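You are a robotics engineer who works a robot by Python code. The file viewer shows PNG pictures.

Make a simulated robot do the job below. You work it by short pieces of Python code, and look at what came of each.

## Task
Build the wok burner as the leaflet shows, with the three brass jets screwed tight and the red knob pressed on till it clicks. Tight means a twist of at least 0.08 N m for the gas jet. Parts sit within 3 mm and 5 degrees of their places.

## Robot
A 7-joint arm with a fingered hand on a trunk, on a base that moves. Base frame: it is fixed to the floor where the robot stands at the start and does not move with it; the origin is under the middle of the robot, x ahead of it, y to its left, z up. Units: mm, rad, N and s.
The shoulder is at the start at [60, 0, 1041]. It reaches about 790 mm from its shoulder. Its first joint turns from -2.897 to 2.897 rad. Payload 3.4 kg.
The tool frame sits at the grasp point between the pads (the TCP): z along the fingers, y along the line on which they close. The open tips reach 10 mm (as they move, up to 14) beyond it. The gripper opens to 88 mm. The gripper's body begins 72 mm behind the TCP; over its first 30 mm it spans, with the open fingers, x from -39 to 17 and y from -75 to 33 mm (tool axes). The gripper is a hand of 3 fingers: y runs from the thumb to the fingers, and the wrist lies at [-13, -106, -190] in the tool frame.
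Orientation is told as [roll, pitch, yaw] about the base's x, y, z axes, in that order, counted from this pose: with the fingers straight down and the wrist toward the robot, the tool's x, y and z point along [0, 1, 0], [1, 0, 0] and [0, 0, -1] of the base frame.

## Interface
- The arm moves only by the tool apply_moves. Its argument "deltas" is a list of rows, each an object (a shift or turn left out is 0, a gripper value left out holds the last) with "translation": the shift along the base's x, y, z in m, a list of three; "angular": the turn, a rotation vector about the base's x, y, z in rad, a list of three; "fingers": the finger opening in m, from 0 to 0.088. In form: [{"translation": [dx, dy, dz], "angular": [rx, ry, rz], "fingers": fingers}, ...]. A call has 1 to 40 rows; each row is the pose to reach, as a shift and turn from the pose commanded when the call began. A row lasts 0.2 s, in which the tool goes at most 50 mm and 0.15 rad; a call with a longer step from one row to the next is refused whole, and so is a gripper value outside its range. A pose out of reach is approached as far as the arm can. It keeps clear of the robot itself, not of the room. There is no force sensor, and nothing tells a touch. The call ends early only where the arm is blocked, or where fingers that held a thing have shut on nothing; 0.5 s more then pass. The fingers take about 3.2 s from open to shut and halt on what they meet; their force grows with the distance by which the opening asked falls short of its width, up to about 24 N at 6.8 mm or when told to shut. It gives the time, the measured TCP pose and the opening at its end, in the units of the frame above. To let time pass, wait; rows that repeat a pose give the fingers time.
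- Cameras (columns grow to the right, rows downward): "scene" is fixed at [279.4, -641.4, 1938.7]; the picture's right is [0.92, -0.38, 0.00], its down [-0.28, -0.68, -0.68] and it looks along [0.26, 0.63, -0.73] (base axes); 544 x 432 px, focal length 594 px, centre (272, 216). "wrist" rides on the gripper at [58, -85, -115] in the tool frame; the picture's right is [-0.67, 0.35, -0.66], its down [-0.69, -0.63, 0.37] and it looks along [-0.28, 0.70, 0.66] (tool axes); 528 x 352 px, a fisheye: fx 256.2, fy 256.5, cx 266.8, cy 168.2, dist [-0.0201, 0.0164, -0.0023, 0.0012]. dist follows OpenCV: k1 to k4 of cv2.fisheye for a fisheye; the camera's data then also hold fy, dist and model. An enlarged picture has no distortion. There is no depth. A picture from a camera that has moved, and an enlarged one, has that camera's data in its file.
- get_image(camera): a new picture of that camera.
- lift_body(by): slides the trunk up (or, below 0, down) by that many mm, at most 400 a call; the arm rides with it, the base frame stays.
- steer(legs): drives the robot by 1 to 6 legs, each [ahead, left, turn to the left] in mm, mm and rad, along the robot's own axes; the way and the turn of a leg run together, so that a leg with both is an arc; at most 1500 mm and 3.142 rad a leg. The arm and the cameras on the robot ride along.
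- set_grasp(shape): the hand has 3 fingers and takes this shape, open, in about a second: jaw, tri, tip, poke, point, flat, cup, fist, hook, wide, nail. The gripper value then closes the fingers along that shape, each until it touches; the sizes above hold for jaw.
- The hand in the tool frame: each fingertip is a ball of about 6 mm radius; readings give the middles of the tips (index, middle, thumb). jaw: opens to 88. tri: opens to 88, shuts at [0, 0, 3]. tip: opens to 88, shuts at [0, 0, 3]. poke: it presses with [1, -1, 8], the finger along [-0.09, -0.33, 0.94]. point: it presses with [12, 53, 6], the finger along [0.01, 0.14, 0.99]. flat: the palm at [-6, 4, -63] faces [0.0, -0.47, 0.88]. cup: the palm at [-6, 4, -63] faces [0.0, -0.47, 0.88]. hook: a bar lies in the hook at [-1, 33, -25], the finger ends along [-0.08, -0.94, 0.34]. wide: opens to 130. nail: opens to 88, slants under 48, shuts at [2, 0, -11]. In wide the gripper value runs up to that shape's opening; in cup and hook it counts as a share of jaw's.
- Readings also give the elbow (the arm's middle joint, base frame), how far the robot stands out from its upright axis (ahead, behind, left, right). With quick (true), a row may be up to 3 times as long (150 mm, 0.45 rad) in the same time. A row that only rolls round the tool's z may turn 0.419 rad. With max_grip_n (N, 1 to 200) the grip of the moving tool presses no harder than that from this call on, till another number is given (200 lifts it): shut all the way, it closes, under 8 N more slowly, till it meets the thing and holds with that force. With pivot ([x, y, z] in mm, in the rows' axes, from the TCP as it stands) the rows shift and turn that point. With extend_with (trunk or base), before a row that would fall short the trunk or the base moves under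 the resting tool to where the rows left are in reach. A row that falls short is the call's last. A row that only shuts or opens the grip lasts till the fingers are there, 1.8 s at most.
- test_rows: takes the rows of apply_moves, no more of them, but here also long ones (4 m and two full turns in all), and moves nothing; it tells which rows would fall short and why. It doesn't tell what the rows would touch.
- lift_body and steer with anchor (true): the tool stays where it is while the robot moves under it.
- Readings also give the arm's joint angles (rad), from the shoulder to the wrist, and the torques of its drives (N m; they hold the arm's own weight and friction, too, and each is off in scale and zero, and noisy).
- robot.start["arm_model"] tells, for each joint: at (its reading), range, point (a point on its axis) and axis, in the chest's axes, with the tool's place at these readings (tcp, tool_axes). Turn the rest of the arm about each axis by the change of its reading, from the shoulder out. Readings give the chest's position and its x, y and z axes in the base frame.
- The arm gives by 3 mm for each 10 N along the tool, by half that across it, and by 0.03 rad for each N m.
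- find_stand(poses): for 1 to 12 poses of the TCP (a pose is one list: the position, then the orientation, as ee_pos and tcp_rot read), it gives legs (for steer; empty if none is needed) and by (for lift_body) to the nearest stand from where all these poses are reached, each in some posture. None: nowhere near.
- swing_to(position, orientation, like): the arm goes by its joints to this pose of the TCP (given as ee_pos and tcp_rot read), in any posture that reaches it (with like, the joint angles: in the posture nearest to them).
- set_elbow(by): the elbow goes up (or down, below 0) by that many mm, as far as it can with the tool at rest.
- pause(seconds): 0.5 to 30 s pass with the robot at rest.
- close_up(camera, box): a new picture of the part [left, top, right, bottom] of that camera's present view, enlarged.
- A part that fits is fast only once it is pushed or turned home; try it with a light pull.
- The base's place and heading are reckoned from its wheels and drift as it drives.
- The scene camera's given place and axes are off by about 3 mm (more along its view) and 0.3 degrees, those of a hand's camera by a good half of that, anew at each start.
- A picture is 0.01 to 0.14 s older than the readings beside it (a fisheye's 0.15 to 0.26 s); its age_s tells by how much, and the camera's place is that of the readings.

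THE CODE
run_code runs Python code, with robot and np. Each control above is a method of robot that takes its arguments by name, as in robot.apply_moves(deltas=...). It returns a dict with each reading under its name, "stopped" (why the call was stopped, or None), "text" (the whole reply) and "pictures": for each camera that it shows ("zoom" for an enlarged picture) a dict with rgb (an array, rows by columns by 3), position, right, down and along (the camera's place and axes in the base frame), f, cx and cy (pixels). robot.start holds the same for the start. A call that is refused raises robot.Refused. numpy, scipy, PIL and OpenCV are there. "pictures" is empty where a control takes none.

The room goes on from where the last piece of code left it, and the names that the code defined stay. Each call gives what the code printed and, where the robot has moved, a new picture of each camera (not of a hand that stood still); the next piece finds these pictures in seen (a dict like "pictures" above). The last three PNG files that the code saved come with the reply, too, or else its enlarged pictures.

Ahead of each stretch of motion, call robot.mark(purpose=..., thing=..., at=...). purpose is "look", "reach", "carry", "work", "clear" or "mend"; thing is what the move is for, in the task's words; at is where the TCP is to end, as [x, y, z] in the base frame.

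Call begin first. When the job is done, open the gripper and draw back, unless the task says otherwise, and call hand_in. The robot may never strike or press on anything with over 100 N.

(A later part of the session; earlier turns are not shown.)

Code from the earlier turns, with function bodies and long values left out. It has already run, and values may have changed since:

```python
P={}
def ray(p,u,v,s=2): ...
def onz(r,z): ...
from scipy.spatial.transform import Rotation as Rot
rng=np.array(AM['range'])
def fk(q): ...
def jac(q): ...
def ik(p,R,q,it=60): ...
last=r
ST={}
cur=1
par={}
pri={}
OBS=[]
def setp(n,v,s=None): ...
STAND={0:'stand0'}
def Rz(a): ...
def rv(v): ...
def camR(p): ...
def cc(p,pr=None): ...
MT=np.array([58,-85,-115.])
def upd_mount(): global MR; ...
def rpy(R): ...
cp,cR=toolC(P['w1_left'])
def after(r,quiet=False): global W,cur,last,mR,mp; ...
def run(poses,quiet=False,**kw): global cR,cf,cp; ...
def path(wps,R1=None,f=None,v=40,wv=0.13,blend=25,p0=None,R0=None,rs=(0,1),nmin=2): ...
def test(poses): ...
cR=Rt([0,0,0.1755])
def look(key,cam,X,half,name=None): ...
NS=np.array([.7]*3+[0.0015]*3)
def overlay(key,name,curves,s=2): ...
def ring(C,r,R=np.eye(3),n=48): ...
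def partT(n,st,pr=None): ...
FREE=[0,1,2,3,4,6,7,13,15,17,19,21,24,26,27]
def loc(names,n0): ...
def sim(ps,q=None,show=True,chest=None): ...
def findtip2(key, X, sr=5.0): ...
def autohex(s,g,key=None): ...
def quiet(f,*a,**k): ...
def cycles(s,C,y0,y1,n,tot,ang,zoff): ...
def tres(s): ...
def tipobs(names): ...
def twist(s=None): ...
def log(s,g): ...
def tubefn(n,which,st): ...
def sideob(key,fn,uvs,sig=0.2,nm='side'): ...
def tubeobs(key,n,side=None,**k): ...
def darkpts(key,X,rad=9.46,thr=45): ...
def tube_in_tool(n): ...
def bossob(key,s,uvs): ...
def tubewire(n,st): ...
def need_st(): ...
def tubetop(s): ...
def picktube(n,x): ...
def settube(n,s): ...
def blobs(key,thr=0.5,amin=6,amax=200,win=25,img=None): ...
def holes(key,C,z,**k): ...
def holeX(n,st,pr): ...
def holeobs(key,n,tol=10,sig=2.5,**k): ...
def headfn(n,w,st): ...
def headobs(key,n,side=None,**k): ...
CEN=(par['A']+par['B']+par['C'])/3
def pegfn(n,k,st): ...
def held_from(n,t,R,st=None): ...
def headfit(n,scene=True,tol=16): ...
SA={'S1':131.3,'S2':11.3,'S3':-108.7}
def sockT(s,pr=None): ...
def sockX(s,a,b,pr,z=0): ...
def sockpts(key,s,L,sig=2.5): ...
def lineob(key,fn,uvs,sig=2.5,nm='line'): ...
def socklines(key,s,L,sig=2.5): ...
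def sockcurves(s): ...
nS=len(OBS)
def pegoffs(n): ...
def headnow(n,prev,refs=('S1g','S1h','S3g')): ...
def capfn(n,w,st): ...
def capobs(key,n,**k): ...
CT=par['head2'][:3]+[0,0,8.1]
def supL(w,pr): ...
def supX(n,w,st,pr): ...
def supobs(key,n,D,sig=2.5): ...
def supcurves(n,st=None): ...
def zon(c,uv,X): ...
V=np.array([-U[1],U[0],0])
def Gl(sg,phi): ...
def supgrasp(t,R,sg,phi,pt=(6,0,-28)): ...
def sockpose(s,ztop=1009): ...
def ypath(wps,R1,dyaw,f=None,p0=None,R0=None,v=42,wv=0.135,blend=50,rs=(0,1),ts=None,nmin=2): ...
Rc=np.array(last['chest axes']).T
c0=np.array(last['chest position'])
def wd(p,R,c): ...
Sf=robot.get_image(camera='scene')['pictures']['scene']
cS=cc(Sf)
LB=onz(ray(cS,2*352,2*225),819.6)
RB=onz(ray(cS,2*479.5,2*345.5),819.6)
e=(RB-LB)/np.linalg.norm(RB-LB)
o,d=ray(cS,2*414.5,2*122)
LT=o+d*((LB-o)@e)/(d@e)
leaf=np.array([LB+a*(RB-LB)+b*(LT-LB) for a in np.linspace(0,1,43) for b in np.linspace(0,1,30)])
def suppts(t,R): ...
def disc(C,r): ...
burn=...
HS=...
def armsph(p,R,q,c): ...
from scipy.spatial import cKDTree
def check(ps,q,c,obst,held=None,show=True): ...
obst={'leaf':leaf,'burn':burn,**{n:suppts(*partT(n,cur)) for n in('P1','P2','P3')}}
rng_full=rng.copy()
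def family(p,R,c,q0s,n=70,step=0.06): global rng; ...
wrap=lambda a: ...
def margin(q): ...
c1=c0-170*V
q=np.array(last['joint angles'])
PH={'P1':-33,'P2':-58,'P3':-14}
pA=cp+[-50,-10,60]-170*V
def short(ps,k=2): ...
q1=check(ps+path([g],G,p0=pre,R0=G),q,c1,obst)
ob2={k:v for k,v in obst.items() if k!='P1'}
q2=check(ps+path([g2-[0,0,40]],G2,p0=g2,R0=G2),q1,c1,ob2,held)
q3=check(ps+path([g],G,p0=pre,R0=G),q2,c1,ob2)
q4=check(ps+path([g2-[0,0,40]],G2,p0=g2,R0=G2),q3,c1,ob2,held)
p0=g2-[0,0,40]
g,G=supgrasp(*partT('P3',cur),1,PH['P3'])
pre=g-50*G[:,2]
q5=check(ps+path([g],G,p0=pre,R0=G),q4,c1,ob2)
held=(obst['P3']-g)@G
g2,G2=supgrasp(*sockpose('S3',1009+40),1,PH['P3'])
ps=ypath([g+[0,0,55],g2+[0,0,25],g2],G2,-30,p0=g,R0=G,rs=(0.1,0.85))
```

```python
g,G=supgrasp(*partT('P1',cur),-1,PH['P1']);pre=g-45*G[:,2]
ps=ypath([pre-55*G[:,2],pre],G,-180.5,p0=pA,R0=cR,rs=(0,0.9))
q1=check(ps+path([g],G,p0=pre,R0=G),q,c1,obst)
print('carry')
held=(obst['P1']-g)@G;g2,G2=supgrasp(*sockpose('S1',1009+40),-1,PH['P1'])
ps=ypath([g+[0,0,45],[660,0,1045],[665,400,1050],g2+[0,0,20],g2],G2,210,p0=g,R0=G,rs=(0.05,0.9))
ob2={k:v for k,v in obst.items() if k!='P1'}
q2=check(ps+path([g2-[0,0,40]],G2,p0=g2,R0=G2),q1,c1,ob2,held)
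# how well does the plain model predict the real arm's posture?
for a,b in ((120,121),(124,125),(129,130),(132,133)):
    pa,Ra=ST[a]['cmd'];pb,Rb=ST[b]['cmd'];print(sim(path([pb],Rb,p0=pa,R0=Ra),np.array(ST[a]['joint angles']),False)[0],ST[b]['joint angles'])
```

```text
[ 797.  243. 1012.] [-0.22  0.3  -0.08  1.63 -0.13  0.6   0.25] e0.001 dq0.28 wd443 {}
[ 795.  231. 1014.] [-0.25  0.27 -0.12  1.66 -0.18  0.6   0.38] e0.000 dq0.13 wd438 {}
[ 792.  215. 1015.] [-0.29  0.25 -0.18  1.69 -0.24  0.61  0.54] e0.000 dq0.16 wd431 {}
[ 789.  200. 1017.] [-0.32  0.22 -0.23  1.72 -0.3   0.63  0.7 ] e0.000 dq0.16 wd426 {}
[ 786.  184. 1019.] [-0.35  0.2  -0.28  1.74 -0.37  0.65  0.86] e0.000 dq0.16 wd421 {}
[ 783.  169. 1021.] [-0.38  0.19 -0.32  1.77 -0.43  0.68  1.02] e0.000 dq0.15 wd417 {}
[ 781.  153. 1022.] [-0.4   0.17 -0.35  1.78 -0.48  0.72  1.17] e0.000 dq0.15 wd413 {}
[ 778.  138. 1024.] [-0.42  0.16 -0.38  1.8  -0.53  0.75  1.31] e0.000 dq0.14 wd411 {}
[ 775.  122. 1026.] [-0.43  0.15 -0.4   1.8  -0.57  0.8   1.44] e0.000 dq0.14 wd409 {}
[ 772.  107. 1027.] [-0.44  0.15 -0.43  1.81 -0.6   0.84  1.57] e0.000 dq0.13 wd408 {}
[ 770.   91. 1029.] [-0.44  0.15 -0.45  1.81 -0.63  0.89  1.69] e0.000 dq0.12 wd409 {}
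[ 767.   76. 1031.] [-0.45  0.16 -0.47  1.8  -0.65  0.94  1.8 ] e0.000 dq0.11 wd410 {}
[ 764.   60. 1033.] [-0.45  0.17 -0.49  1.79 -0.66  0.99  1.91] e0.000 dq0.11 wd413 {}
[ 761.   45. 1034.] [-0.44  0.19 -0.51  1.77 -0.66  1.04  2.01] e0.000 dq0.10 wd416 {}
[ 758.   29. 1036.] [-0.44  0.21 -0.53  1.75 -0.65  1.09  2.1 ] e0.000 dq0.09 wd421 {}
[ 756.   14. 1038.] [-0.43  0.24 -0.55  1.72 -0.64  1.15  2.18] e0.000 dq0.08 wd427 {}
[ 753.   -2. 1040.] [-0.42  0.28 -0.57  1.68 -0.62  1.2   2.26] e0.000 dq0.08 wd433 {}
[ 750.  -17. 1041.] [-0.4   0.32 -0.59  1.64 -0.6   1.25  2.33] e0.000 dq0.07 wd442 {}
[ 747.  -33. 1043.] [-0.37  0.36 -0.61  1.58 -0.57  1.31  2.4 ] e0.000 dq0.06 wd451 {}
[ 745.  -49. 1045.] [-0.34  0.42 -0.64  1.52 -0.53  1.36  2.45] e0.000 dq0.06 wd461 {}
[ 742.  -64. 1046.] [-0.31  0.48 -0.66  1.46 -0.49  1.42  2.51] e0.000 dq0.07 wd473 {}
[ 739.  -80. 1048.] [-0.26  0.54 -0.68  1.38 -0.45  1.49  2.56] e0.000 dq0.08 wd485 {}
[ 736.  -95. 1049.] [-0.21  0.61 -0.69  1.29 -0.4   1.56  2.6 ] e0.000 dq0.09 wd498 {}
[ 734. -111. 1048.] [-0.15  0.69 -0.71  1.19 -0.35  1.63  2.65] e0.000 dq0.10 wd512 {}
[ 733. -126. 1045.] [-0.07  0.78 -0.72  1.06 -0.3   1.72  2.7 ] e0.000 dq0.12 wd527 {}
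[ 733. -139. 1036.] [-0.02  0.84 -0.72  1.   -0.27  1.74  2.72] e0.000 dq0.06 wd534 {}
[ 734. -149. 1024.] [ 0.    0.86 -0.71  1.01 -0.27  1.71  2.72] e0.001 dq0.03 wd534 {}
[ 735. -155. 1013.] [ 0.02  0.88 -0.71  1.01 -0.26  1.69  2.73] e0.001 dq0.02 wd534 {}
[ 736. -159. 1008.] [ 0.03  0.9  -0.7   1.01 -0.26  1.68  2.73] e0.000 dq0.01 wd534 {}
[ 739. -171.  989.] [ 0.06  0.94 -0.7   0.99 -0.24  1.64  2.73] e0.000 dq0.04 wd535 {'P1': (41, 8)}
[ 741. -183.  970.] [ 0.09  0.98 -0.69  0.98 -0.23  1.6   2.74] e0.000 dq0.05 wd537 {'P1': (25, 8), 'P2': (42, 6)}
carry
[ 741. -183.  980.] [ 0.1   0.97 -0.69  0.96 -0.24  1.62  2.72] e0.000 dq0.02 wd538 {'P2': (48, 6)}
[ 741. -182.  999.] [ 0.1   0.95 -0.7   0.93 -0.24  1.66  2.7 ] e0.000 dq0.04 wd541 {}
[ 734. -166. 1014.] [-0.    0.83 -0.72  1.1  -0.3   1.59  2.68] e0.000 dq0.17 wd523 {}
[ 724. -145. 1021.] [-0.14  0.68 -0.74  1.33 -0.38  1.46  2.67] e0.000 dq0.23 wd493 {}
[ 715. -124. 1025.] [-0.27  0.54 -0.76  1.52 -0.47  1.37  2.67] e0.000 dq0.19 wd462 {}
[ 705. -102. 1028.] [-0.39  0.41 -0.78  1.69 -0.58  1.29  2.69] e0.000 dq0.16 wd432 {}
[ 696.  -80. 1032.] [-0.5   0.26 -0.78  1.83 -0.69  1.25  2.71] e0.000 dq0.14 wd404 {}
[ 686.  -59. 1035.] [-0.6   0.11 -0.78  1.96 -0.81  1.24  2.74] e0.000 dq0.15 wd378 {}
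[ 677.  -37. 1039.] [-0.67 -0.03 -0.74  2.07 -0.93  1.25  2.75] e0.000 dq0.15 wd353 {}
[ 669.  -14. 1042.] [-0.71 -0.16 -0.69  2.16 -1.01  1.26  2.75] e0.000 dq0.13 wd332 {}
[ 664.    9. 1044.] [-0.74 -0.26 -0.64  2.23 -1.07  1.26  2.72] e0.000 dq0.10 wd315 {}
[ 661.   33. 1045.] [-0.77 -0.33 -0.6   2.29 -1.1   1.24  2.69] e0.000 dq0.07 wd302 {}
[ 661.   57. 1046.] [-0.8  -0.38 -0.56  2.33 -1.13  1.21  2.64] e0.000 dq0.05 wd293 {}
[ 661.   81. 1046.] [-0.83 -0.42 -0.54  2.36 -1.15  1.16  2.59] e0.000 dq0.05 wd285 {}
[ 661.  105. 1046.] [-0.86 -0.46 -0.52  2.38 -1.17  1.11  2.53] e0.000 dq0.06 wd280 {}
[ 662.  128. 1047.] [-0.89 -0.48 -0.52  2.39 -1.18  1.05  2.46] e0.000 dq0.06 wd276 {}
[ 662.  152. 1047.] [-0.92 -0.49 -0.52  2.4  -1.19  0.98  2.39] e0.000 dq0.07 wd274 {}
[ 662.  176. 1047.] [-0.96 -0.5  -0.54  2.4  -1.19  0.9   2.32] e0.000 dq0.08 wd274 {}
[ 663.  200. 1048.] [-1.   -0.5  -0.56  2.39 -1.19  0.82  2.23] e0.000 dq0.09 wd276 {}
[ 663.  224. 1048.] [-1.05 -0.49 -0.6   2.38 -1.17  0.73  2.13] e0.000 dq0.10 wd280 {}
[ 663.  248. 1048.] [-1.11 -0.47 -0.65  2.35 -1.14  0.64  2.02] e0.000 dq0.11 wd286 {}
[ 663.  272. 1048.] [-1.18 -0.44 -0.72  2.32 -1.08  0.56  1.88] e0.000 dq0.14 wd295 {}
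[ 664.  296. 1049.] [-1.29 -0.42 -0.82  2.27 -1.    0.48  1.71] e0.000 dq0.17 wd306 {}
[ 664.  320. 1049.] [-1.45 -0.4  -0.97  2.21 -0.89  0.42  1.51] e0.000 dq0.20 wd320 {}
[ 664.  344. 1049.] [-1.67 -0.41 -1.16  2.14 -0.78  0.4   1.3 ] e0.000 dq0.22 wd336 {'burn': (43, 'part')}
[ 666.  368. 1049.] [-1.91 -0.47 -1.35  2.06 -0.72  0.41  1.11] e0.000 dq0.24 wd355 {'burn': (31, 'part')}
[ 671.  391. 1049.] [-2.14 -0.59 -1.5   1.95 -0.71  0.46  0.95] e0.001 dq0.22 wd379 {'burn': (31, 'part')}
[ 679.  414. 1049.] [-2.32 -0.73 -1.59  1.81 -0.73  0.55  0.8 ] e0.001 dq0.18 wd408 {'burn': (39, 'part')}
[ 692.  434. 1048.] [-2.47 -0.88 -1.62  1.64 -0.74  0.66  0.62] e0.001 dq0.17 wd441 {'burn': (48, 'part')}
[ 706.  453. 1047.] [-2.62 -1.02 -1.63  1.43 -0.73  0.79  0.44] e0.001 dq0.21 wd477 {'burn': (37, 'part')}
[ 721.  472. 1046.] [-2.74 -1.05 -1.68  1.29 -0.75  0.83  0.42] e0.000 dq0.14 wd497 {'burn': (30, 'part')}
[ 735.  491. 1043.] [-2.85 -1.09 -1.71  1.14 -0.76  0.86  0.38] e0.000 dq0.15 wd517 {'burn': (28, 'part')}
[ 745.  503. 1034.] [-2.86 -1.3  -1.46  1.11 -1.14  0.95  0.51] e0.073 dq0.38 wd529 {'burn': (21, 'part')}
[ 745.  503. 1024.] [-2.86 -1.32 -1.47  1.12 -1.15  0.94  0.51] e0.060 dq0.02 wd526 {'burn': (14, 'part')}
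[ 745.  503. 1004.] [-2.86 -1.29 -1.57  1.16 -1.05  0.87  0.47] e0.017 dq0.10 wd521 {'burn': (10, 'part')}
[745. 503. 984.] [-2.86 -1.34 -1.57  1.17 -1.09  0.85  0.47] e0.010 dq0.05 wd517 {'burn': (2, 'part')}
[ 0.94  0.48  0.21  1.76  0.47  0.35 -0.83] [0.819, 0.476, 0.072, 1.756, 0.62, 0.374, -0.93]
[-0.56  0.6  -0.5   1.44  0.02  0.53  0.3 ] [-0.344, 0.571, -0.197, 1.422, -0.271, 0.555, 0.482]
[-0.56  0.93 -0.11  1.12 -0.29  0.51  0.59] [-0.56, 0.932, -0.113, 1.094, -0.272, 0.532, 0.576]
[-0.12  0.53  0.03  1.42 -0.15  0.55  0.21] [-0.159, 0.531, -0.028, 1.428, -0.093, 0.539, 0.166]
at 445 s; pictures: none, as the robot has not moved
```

```python
def summ(ps,q,c,obst,held=None,tail=0):
    T={k:cKDTree(v) for k,v in obst.items()};Q=[];E=[];WD=[];best={}
    for i,(p,R,f) in enumerate(ps):
        q,e=ik(Rc.T@(p-c),Rc.T@R,q);Q.append(q);E.append(e);WD.append(wd(p,R,c));S=armsph(p,R,q,c)
        for k,t in T.items():
            d=t.query(S[:,:3])[0]-S[:,3];best[k]=min(best.get(k,(999,)),(int(d.min()),int(d.argmin()),i))
            if held is not None and i<len(ps)-tail: best[k+'/part']=min(best.get(k+'/part',(999,)),(int(t.query(p+held@R.T)[0].min()),i))
    Q=np.array(Q);print(' rows',len(ps),'err %.3f'%max(E),'wd',int(min(WD)),int(max(WD)),'maxdq %.2f'%abs(np.diff(Q,axis=0)).max(),'\n   qmin',Q.min(0),'qmax',Q.max(0),'end',q,'\n  ',{k:v for k,v in best.items() if v[0]<70});return q
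print('carry 1')
ps=ypath([g+[0,0,55],[805,-20,1075],[795,300,1110],g2+[0,0,80],g2],G2,210,p0=g,R0=G,rs=(0.05,0.88),blend=70)
q2=summ(ps+path([g2-[0,0,40]],G2,p0=g2,R0=G2),q1,c1,ob2,held,4)
print('to P2');ob2['S1']=suppts(*sockpose('S1'))
p0=g2-[0,0,40];g,G=supgrasp(*partT('P2',cur),1,PH['P2']);pre=g-50*G[:,2]
ps=ypath([p0-80*G2[:,2],pre-70*G[:,2],pre],G,-30,p0=p0,R0=G2,rs=(0.1,0.85))
q3=summ(ps+path([g],G,p0=pre,R0=G),q2,c1,ob2)
print('carry');del ob2['P2']
held=(obst['P2']-g)@G;g2,G2=supgrasp(*sockpose('S2',1009+40),1,PH['P2'])
ps=ypath([g+[0,0,55],[820,220,1070],g2+[0,0,50],g2],G2,90,p0=g,R0=G,rs=(0.1,0.7))
q4=summ(ps+path([g2-[0,0,40]],G2,p0=g2,R0=G2),q3,c1,ob2,held,4)
print('to P3');ob2['S2']=suppts(*sockpose('S2'))
p0=g2-[0,0,40];g,G=supgrasp(*partT('P3',cur),1,PH['P3']);pre=g-50*G[:,2]
ps=ypath([p0-70*G2[:,2]+[0,0,30],pre-50*G[:,2],pre],G,-90,p0=p0,R0=G2,rs=(0.1,0.85))
q5=summ(ps+path([g],G,p0=pre,R0=G),q4,c1,ob2)
print('carry');del ob2['P3']
held=(obst['P3']-g)@G;g2,G2=supgrasp(*sockpose('S3',1009+40),1,PH['P3'])
ps=ypath([g+[0,0,55],g2+[0,0,35],g2],G2,-30,p0=g,R0=G,rs=(0.1,0.85))
q6=summ(ps+path([g2-[0,0,40]],G2,p0=g2,R0=G2),q5,c1,ob2,held,4)
```

```text
carry 1
 rows 37 err 0.000 wd 408 544 maxdq 0.26 
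   qmin [-0.6   0.04 -0.71  0.9  -0.78  0.5  -0.43] qmax [0.1  0.97 0.08 1.81 0.78 1.67 2.72] end [-0.33  0.76  0.08  1.15  0.78  0.76 -0.43] 
   {'burn': (65, 8, 36), 'burn/part': (20, 27), 'P2': (48, 6, 0), 'P2/part': (14, 5)}
to P2
 rows 21 err 0.001 wd 363 530 maxdq 0.26 
   qmin [-0.6   0.1  -0.84  1.04 -2.52  0.28 -0.41] qmax [-0.    0.75  0.07  2.03  0.77  0.93  1.69] end [-0.    0.48 -0.56  1.9  -2.52  0.3   1.69] 
   {'P2': (18, 7, 20), 'P3': (26, 7, 20), 'S1': (36, 8, 0)}
carry
 rows 23 err 0.001 wd 344 539 maxdq 1.46 
   qmin [-0.43  0.09 -0.96  0.95 -2.86 -0.41  0.9 ] qmax [ 1.62  1.02  1.56  2.11 -2.15  0.26  1.71] end [ 0.08  1.02  0.7   1.03 -2.86 -0.24  0.96] 
   {'leaf/part': (63, 12), 'burn': (45, 0, 22), 'burn/part': (19, 17), 'P3': (33, 7, 0), 'P3/part': (43, 3), 'S1': (69, 5, 22)}
to P3
 rows 21 err 0.000 wd 453 536 maxdq 0.17 
   qmin [-0.02  0.31 -0.32  0.99 -2.86 -0.89  0.97] qmax [ 0.5   0.96  0.73  1.57 -2.58 -0.19  2.35] end [ 0.5   0.77 -0.23  1.08 -2.58 -0.7   2.11] 
   {'burn': (54, 6, 0), 'P3': (24, 8, 20), 'S1': (69, 5, 0), 'S2': (28, 7, 0)}
carry
 rows 17 err 0.643 wd 463 532 maxdq 1.42 
   qmin [-1.12  0.45 -2.4   1.02 -2.86 -1.8   2.14] qmax [ 0.49  2.01 -0.24  1.56 -1.29 -0.65  3.  ] end [-1.07  1.99 -2.4   1.53 -1.29 -1.73  3.  ] 
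   {'leaf/part': (52, 0), 'burn/part': (41, 12)}
at 445 s; pictures: none, as the robot has not moved
```

```python
def bump(ps,w,a=0.0,b=1.0):
    n=len(ps);return [(p,rv(np.array(w)*np.sin(np.pi*np.clip(((i+1)/n-a)/(b-a),0,1)))@R,f) for i,(p,R,f) in enumerate(ps)]
def maxstep(ps,p0=None,R0=None):
    L=[(cp if p0 is None else p0,cR if R0 is None else R0,0)]+ps
    return max(np.linalg.norm(a[0]-b[0]) for a,b in zip(L,L[1:])).round(1),max(Rot.from_matrix(a[1]@b[1].T).magnitude() for a,b in zip(L,L[1:]))
PH={'P1':-33,'P3':-55,'P2':-8}
ob2={k:v for k,v in obst.items() if k!='P1'};ob2['S1']=suppts(*sockpose('S1'))
g2,G2=supgrasp(*sockpose('S1',1009+40),-1,PH['P1'])
print('to P3')
p0=g2-[0,0,40];g,G=supgrasp(*partT('P3',cur),1,PH['P3']);pre=g-50*G[:,2]
ps=ypath([p0-80*G2[:,2],pre-70*G[:,2],pre],G,-30,p0=p0,R0=G2,rs=(0.1,0.85))
q3=summ(ps+path([g],G,p0=pre,R0=G),q2,c1,ob2)
print('carry');del ob2['P3']
held=(obst['P3']-g)@G;g2,G2=supgrasp(*sockpose('S2',1009+40),1,PH['P3'])
ps=bump(ypath([g+[0,0,60],[850,150,1075],g2+[0,0,65],g2],G2,90,p0=g,R0=G,rs=(0.08,0.85),wv=0.12),V*0.3,0.12,0.85);print(maxstep(ps,g,G))
q4=summ(ps+path([g2-[0,0,40]],G2,p0=g2,R0=G2),q3,c1,ob2,held,4)
print('to P2');ob2['S2']=suppts(*sockpose('S2'))
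p0=g2-[0,0,40];g,G=supgrasp(*partT('P2',cur),1,PH['P2']);pre=g-50*G[:,2]
ps=ypath([p0-70*G2[:,2]+[0,0,30],pre-50*G[:,2],pre],G,-90,p0=p0,R0=G2,rs=(0.1,0.85),ts=(0.08,0.6))
q5=summ(ps+path([g],G,p0=pre,R0=G),q4,c1,ob2)
print('carry');del ob2['P2']
held=(obst['P2']-g)@G;g2,G2=supgrasp(*sockpose('S3',1009+40),1,PH['P2'])
ps=ypath([g+[0,0,55],g2+[0,0,35],g2],G2,-30,p0=g,R0=G,rs=(0.1,0.85))
q6=summ(ps+path([g2-[0,0,40]],G2,p0=g2,R0=G2),q5,c1,ob2,held,4)
print(STAND,NS)
```

```text
to P3
 rows 20 err 0.000 wd 430 531 maxdq 0.16 
   qmin [-0.64  0.29 -0.99  1.03 -0.74 -0.02 -0.41] qmax [-0.2   0.8   0.07  1.7   0.77  0.94  0.22] end [-0.2   0.8  -0.87  1.56 -0.71 -0.02  0.19] 
   {'P2': (36, 6, 19), 'P3': (19, 7, 19), 'S1': (36, 8, 0)}
carry
(np.float64(40.6), 0.13433416042733526)
 rows 21 err 0.001 wd 443 552 maxdq 0.22 
   qmin [-0.17  0.27 -0.81  0.81 -0.8   0.02 -1.91] qmax [0.37 1.06 0.8  1.63 0.07 0.54 0.16] end [ 0.1   1.06  0.79  0.97 -0.02  0.32 -1.91] 
   {'leaf/part': (52, 0), 'burn': (49, 0, 20), 'burn/part': (32, 15), 'P2': (46, 6, 0), 'P2/part': (61, 0)}
to P2
 rows 23 err 0.001 wd 472 530 maxdq 0.15 
   qmin [ 0.12  0.33  0.13  1.04 -0.01  0.28 -1.89] qmax [ 0.87  1.    0.8   1.46  0.42  0.88 -0.8 ] end [ 0.87  0.58  0.17  1.37  0.42  0.68 -1.08] 
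   {'burn': (57, 6, 0), 'P2': (23, 8, 22), 'S2': (28, 7, 0)}
carry
 rows 17 err 0.000 wd 429 512 maxdq 0.28 
   qmin [-0.43  0.17 -0.    1.18 -0.74  0.6  -1.05] qmax [0.86 0.58 0.16 1.7  0.41 1.22 1.25] end [-0.43  0.58  0.08  1.31 -0.74  1.09  1.25] 
   {'burn/part': (41, 12)}
{0: 'stand0'} [0.7 0.7 0.7 0.  0.  0. ]
at 445 s; pictures: none, as the robot has not moved
```

```python
robot.mark(purpose="clear",thing="brass cap",at=[float(x) for x in cp+[-20,-5,60]])
p1=cp+[0,0,0.3]
r=run([(p1,cR,60)]*2+path([p1+[0,0,30],p1+[-20,-5,60]],p0=p1,f=60,nmin=4));FREE.append(cur)
k='s%d'%cur;look(k,'scene',CT+[0,0,-5],30);overlay(k,'a.png',[ring(CT,23.95),ring(CT-[0,0,8.1],23.95)])
g,G=supgrasp(*partT('P1',cur),-1,PH['P1'])
robot.mark(purpose="reach",thing="first pan support",at=[float(x) for x in g])
r=robot.steer(legs=[[2,-170,0]])
setp('stand1',[0,0,0],[8,8,0.03]);CURSTAND='stand1'
def standT(name,pr=None):
    s=(pr or par)[name];Q=Rz(s[2]);c=np.array([200,200,0.]);return c-Q@c+[s[0],s[1],0],Q
def toolS(st,pr=None):
    pr=pr or par
    p=ST[st]['W'];R=camR(p);t=np.array(p['position'],float);n='n%d'%st
    if n in pr: t=t+pr[n][:3];R=rv(pr[n][3:])@R
    if st in STAND: a,Q=standT(STAND[st],pr);t=a+Q@t;R=Q@R
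    R=R@MR.T
    return t-R@MT,R
def after(r,quiet=False):
    global cur,last,mp,mR,W
    cur+=1;ST[cur]=r;last=r;STAND[cur]=CURSTAND
    W=r['pictures'].get('wrist') or robot.get_image(camera='wrist')['pictures']['wrist']
    W['st']=cur;W['cam']='wrist';r['W']=W
    mp,mR=toolS(cur);r['cmd']=(cp.copy(),cR.copy());need_st()
    if not quiet:
        print('st',cur,'t',r['time_s'],'stopped',r['stopped'],'| tcp',mp,'rpy',np.degrees(rpy(mR)),'| err',mp-cp,np.degrees(Rot.from_matrix(mR@cR.T).as_rotvec()),'w',r['gripper_width'])
        print('   tips',r['fingertips'],'q',r['joint angles'],'trunk',r['trunk travel left (down, up)'])
def mkrows(poses):
    rows=[];Q=standT(CURSTAND)[1]
    for p,R,f in poses:
        d={'translation':[float(x) for x in Q.T@(p-cp)/1000],'angular':[float(x) for x in Q.T@Rot.from_matrix(R@cR.T).as_rotvec()]}
        if f is not None: d['fingers']=float(f)/1000
        rows.append(d)
    return rows
def restand(names,n0):
    global cp,cR,mp,mR
    a,Q=standT(CURSTAND);po,Ro=Q.T@(cp-a),Q.T@cR
    loc([CURSTAND]+names,n0);a,Q=standT(CURSTAND);cp,cR=a+Q@po,Q@Ro;mp,mR=toolS(cur);print(CURSTAND,par[CURSTAND][:2],np.degrees(par[CURSTAND][2]))
after(r);cp,cR=mp.copy(),mR.copy();print(r['robot x, y, heading'],r['chest position'])
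look('w%d_h'%cur,'wrist',par['head2'][:3]+[0,0,-15],110,'c.png')
```

```text
st 136 t 447.3 stopped None | tcp [ 794.58  421.4  1010.21] rpy [-0.27  1.   12.19] | err [-0.02  0.25 -1.68] [-0.01 -0.01  0.19] w 61.5
   tips [[5.3, 35.0, 3.1], [-10.1, 36.0, 4.1], [-0.9, -37.3, 3.0]] q [-0.164, 0.433, -0.026, 1.44, -0.093, 0.646, 0.161] tq [-0.04, -10.97, -0.25, -5.17, -0.01, -0.4, -0.02] trunk [-514.0, 76.0]
   EXTRA ["joints allow a turn about the tool's z of: [1.396, -1.396]"]
st 137 t 449.0 stopped None | tcp [ 825.43  258.29 1011.21] rpy [-0.21  1.1  12.02] | err [  30.84 -162.85   -0.68] [0.02 0.1  0.03] w 61.5
   tips [[5.3, 35.0, 3.1], [-10.1, 36.0, 4.1], [-0.9, -37.3, 3.0]] q [-0.162, 0.433, -0.026, 1.44, -0.091, 0.648, 0.159] trunk [-514.0, 76.0]
[247.4, 74.0, 0.175] [243.9, 75.1, 1039.9]
at 449 s; pictures: scene, wrist, a.png, c.png
```

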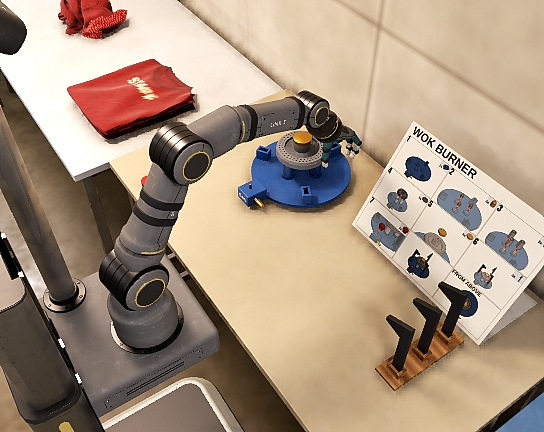

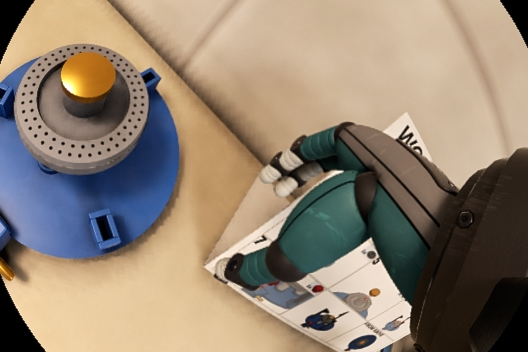

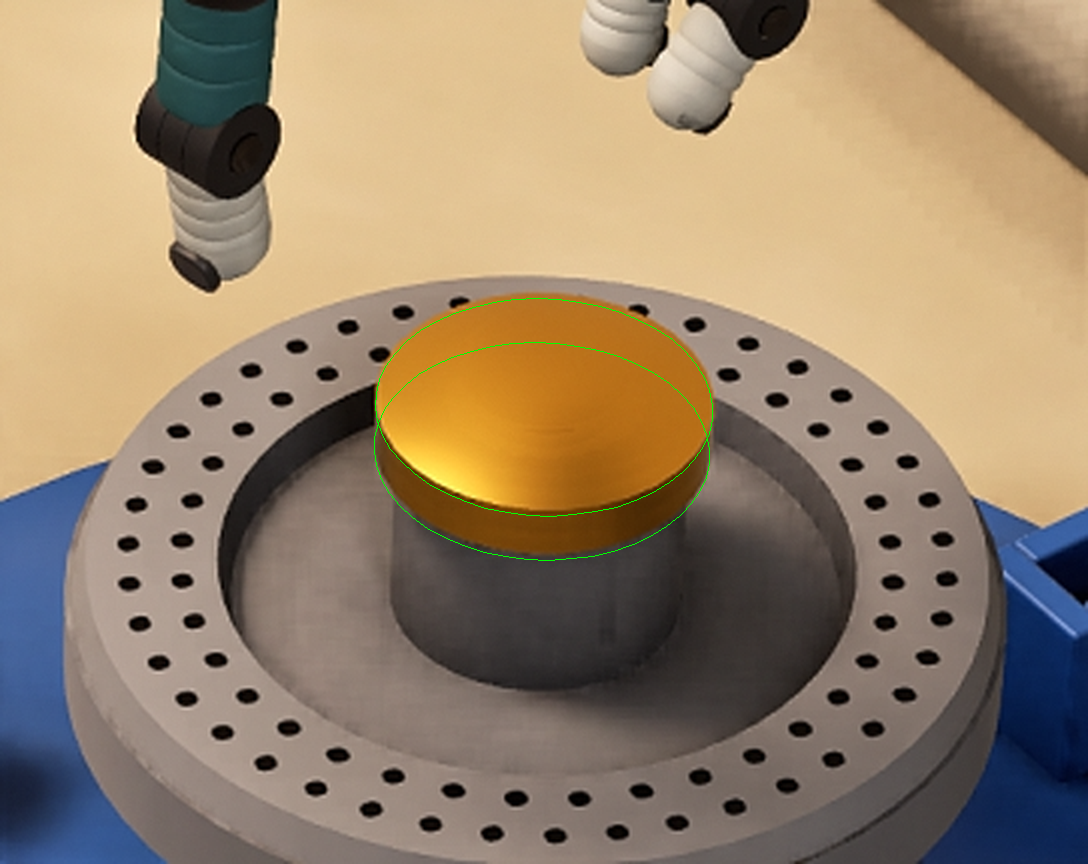

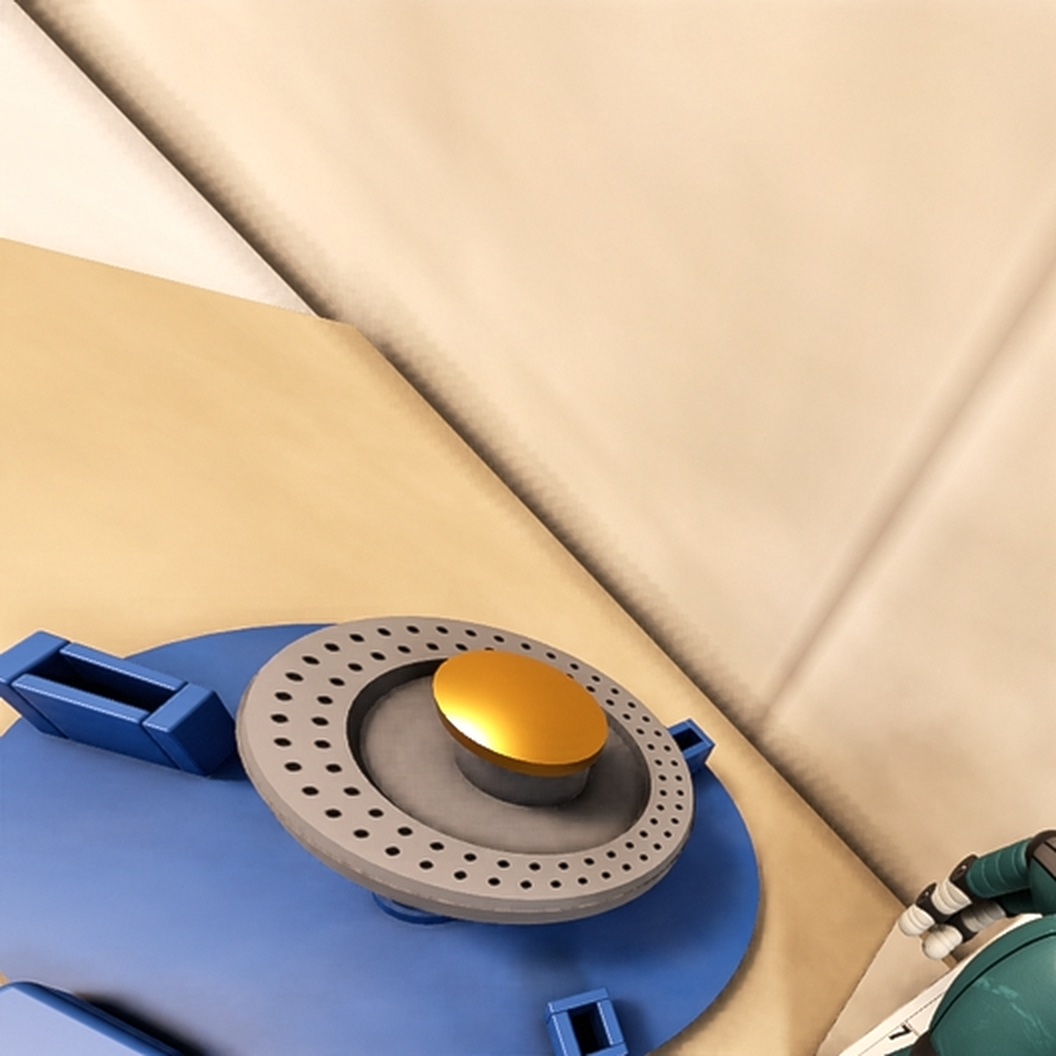

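```python
look('w137_h2','wrist',par['head2'][:3]+[0,0,-15],75,'a.png')
look('w137_s3','wrist',sockT('S3')[0],32,'b.png')
nT=len(OBS);holeobs('w137_h2','head2',tol=16,amin=5,thr=0.55);restand(['n137'],nT);del OBS[nT:]
holeobs('w137_h2','head2',tol=6,amin=5,thr=0.55);restand(['n137'],nT)
overlay('w137_s3','c.png',sockcurves('S3'))
```

```text
w137_h2 92 matched 74 mean [9.57 5.97] sd [1.93 0.66]
rms 0.08 bad []
stand1 [-0.23  1.82] 0.14825980410470338
w137_h2 92 matched 74 mean [0.03 0.  ] sd [0.15 0.25]
rms 0.08 bad []
stand1 [-0.23  1.82] 0.14826176491408027
at 449 s; pictures: a.png, b.png, c.png
```

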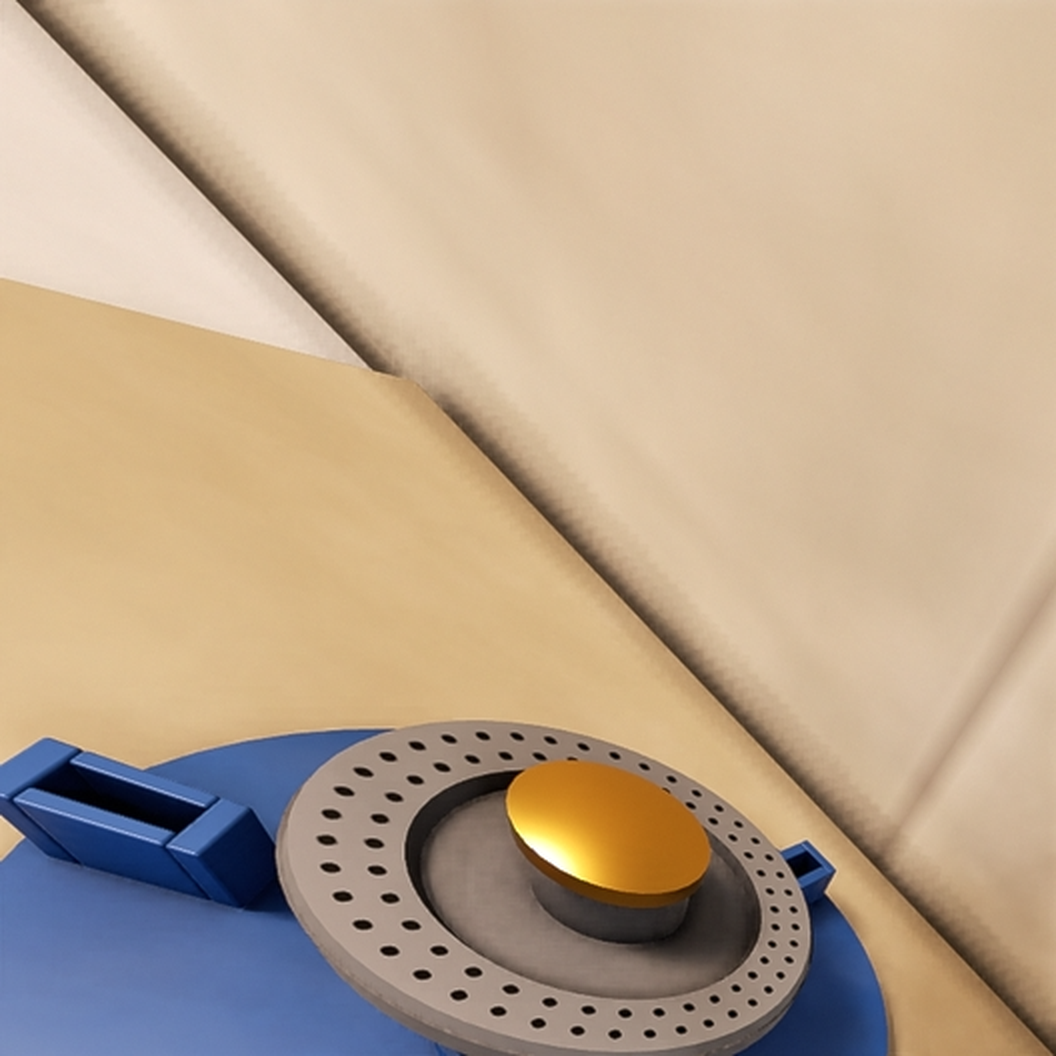

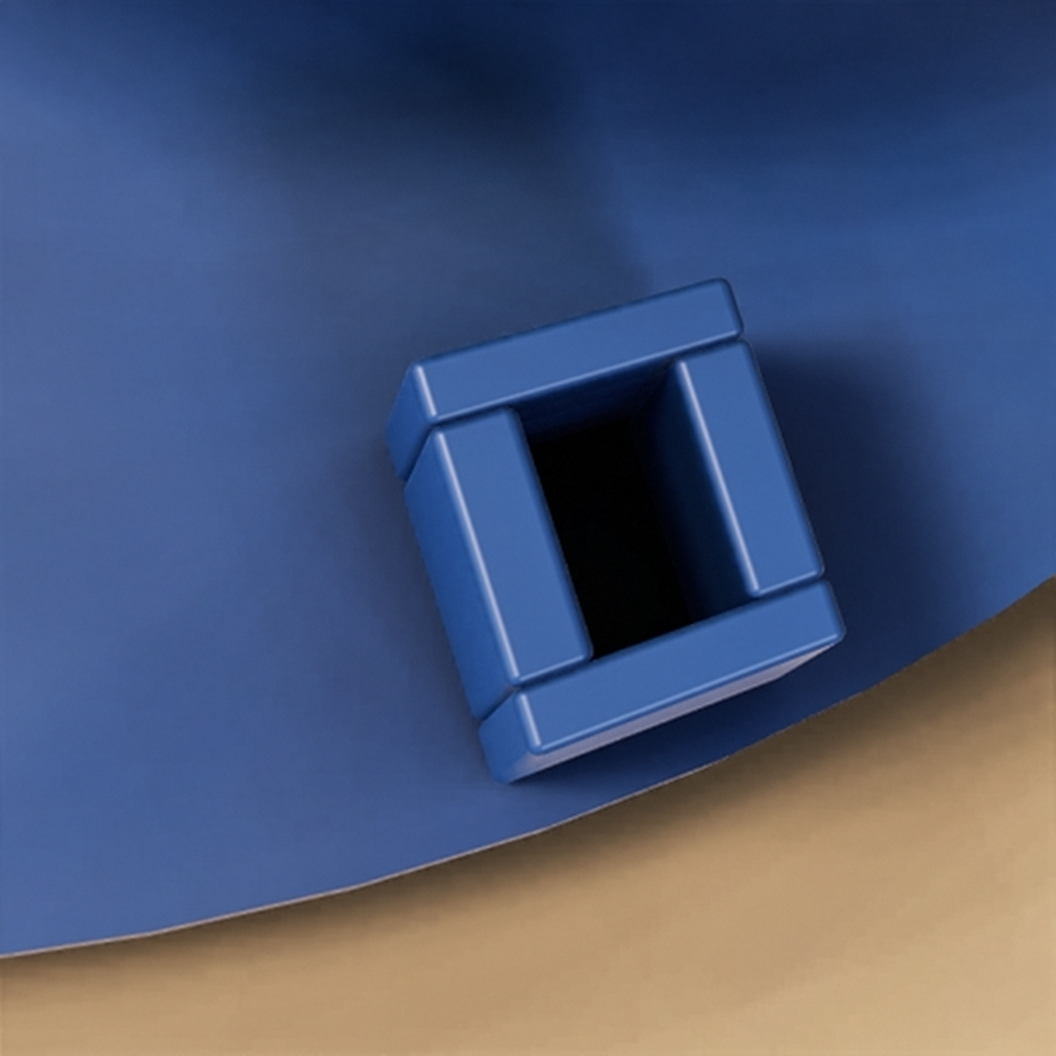

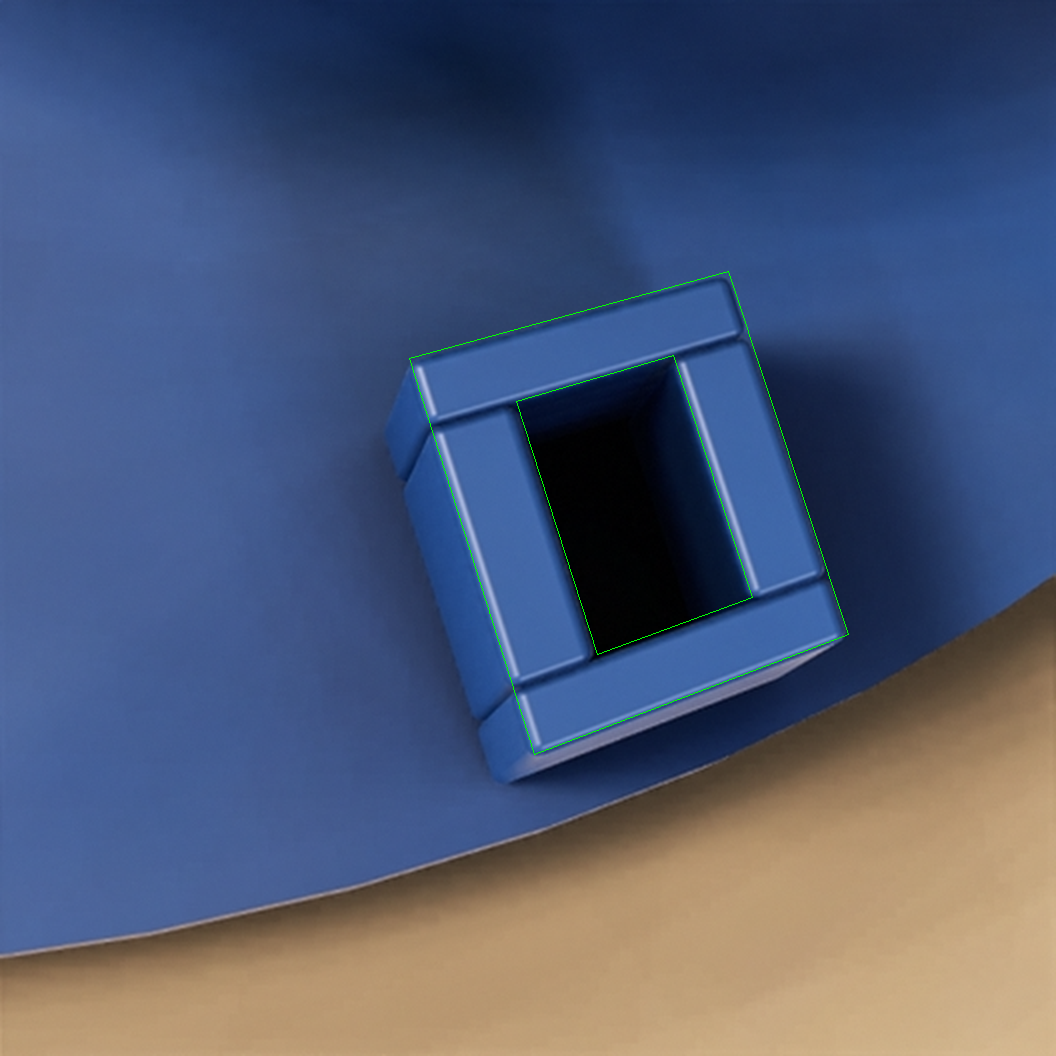

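```python
socklines('w137_s3','S3',{('a',-2):[(450,350),(570,319),(700,282)],('b',2):[(765,385),(800,495),(838,608)],('b',-1):[(528,445),(555,530),(585,625)],('a',1):[(555,673),(660,635),(790,589)],('a',-1):[(470,416),(710,349)]})
restand(['n137','sock'],nS) if False else restand(['n137'],nT)
n0=len(OBS);setp('cap2',np.r_[CT,0,0,0],[5,5,5,0.05,0.05,1e-4])
capobs('w137_h2','cap2',top=[(506,800),(575,759),(660,783),(712,855),(640,893),(560,868)],bot=[(645,907),(590,895),(690,891)])
capobs('s136','cap2',top=[(535,292),(375,398),(714,404),(548,511),(440,483),(660,482)],bot=[(548,555),(450,533),(650,531)])
loc(['cap2'],n0);print('cap vs ideal',par['cap2'][:3]-CT,np.degrees(par['cap2'][3:5]))
Rc=np.array(last['chest axes']).T;c1=np.array(last['chest position'])+[0,2,0]
g,G=supgrasp(*partT('P1',cur),-1,PH['P1']);pre=g-45*G[:,2]
ps=ypath([pre-55*G[:,2],pre],G,-180.5,f=34,rs=(0,0.9))
summ(ps,np.array(last['joint angles']),c1,obst)
t=robot.test_rows(deltas=mkrows(ps+[(g,G,None)]))['text'];print(t)
```

```text
rms 0.14 bad []
stand1 [0.  1.5] 0.19129351479850465
rms 0.53 bad []
cap vs ideal [0.71 1.2  0.13] [ 0.43 -0.42]
 rows 29 err 0.001 wd 426 538 maxdq 0.15 
   qmin [-0.51  0.24 -0.81  0.96 -0.58  0.65  0.22] qmax [ 0.01  0.94 -0.05  1.72 -0.11  1.75  2.68] end [ 0.01  0.94 -0.79  0.96 -0.19  1.68  2.68] 
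   {'P1': (61, 8, 28)}
would fall short: row 26, 27, 28, 29, 30 (row 26: joint 6 at its end (1 is at the shoulder); short by 7.0 mm and 2.025 rad; another posture of the arm reaches the last pose; with extend_with the robot looks for a place from which the rows are in reach)
fingertips at the last pose, as now bent (base frame): [[708.0, -199.0, 970.0], [704.0, -188.0, 961.0], [777.0, -181.0, 968.0]]
at 449 s; pictures: scene, wrist
```

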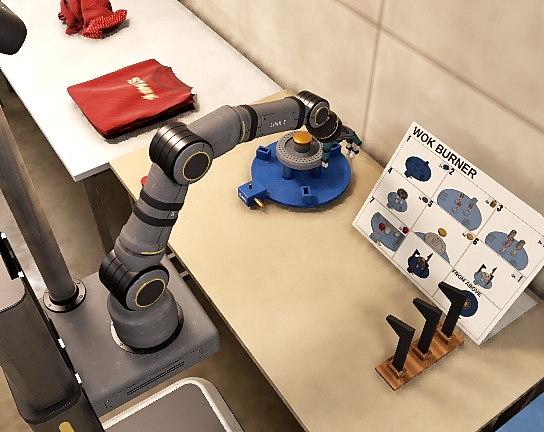

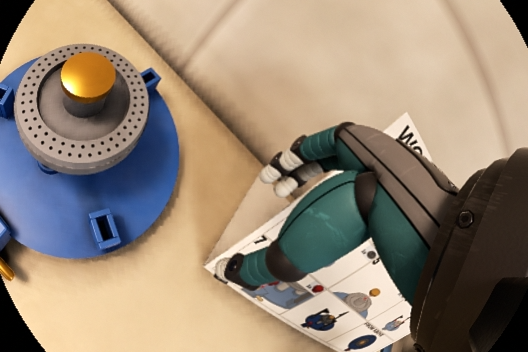

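```python
def mkrows(poses):
    rows=[];Q=standT(CURSTAND)[1];pv=np.zeros(3)
    for p,R,f in poses:
        w=Rot.from_matrix(R@cR.T).as_rotvec();a=np.linalg.norm(w)
        if a>1:
            w2=w*(1-2*np.pi/a)
            if np.linalg.norm(w2-pv)<np.linalg.norm(w-pv): w=w2
        pv=w
        d={'translation':[float(x) for x in Q.T@(p-cp)/1000],'angular':[float(x) for x in Q.T@w]}
        if f is not None: d['fingers']=float(f)/1000
        rows.append(d)
    return rows
rows=mkrows(ps+[(g,G,None)]);A=np.array([r_['angular'] for r_ in rows]);print(np.linalg.norm(A,axis=1).round(2),np.linalg.norm(np.diff(A,axis=0),axis=1).max())
test(ps+[(g,G,None)])
```

```text
[0.05 0.16 0.29 0.42 0.55 0.68 0.81 0.94 1.07 1.2  1.33 1.46 1.58 1.71 1.84 1.97 2.1  2.23 2.35 2.48 2.61 2.73 2.86 2.98 3.1  3.16 3.16 3.16 3.16 3.16] 0.13882753627801164
every row is in reach
fingertips at the last pose, as now bent (base frame): [[708.0, -199.0, 970.0], [704.0, -188.0, 961.0], [777.0, -181.0, 968.0]]
at 449 s; pictures: scene, wrist
```

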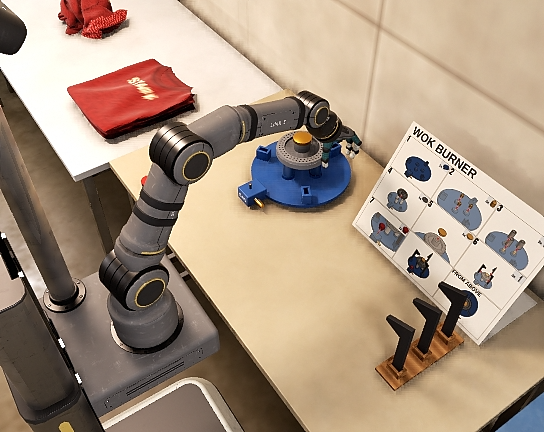

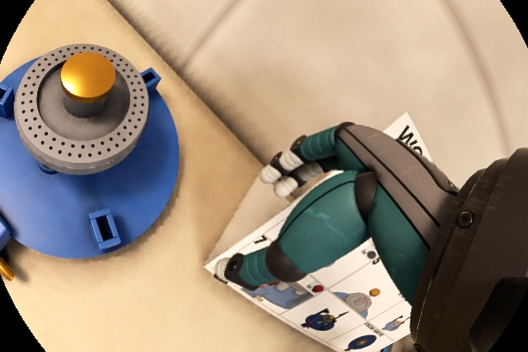

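```python
r=run(ps);FREE.append(cur)
k='w%d'%cur;look(k,'wrist',par['P1'][:3]+[0,8,-40],110)
def govl(key,name,curves,g=0.55):
    a=P[key]['rgb'];P[key]['rgb']=((a/255.)**g*255).astype(np.uint8);overlay(key,name,curves);P[key]['rgb']=a
govl(k,'c.png',supcurves('P1'))
k='s%d'%cur;look(k,'scene',par['P1'][:3]+[0,15,-10],50);govl(k,'b.png',[])
```

```text
st 138 t 455.2 stopped None | tcp [ 735.33 -158.63 1006.65] rpy [  33.07    0.02 -168.58] | err [-0.83  0.24 -1.07] [ 0.14  0.13 -0.04] w 32.3
   tips [[4.8, 23.0, 3.0], [-10.0, 23.9, 4.1], [-0.5, -22.4, 3.4]] q [0.026, 0.944, -0.782, 0.956, -0.19, 1.681, 2.679] trunk [-514.0, 76.0]
   EXTRA ["joints allow a turn about the tool's z of: [0.524, -6.283]"]
at 455 s; pictures: scene, wrist, c.png, b.png
```

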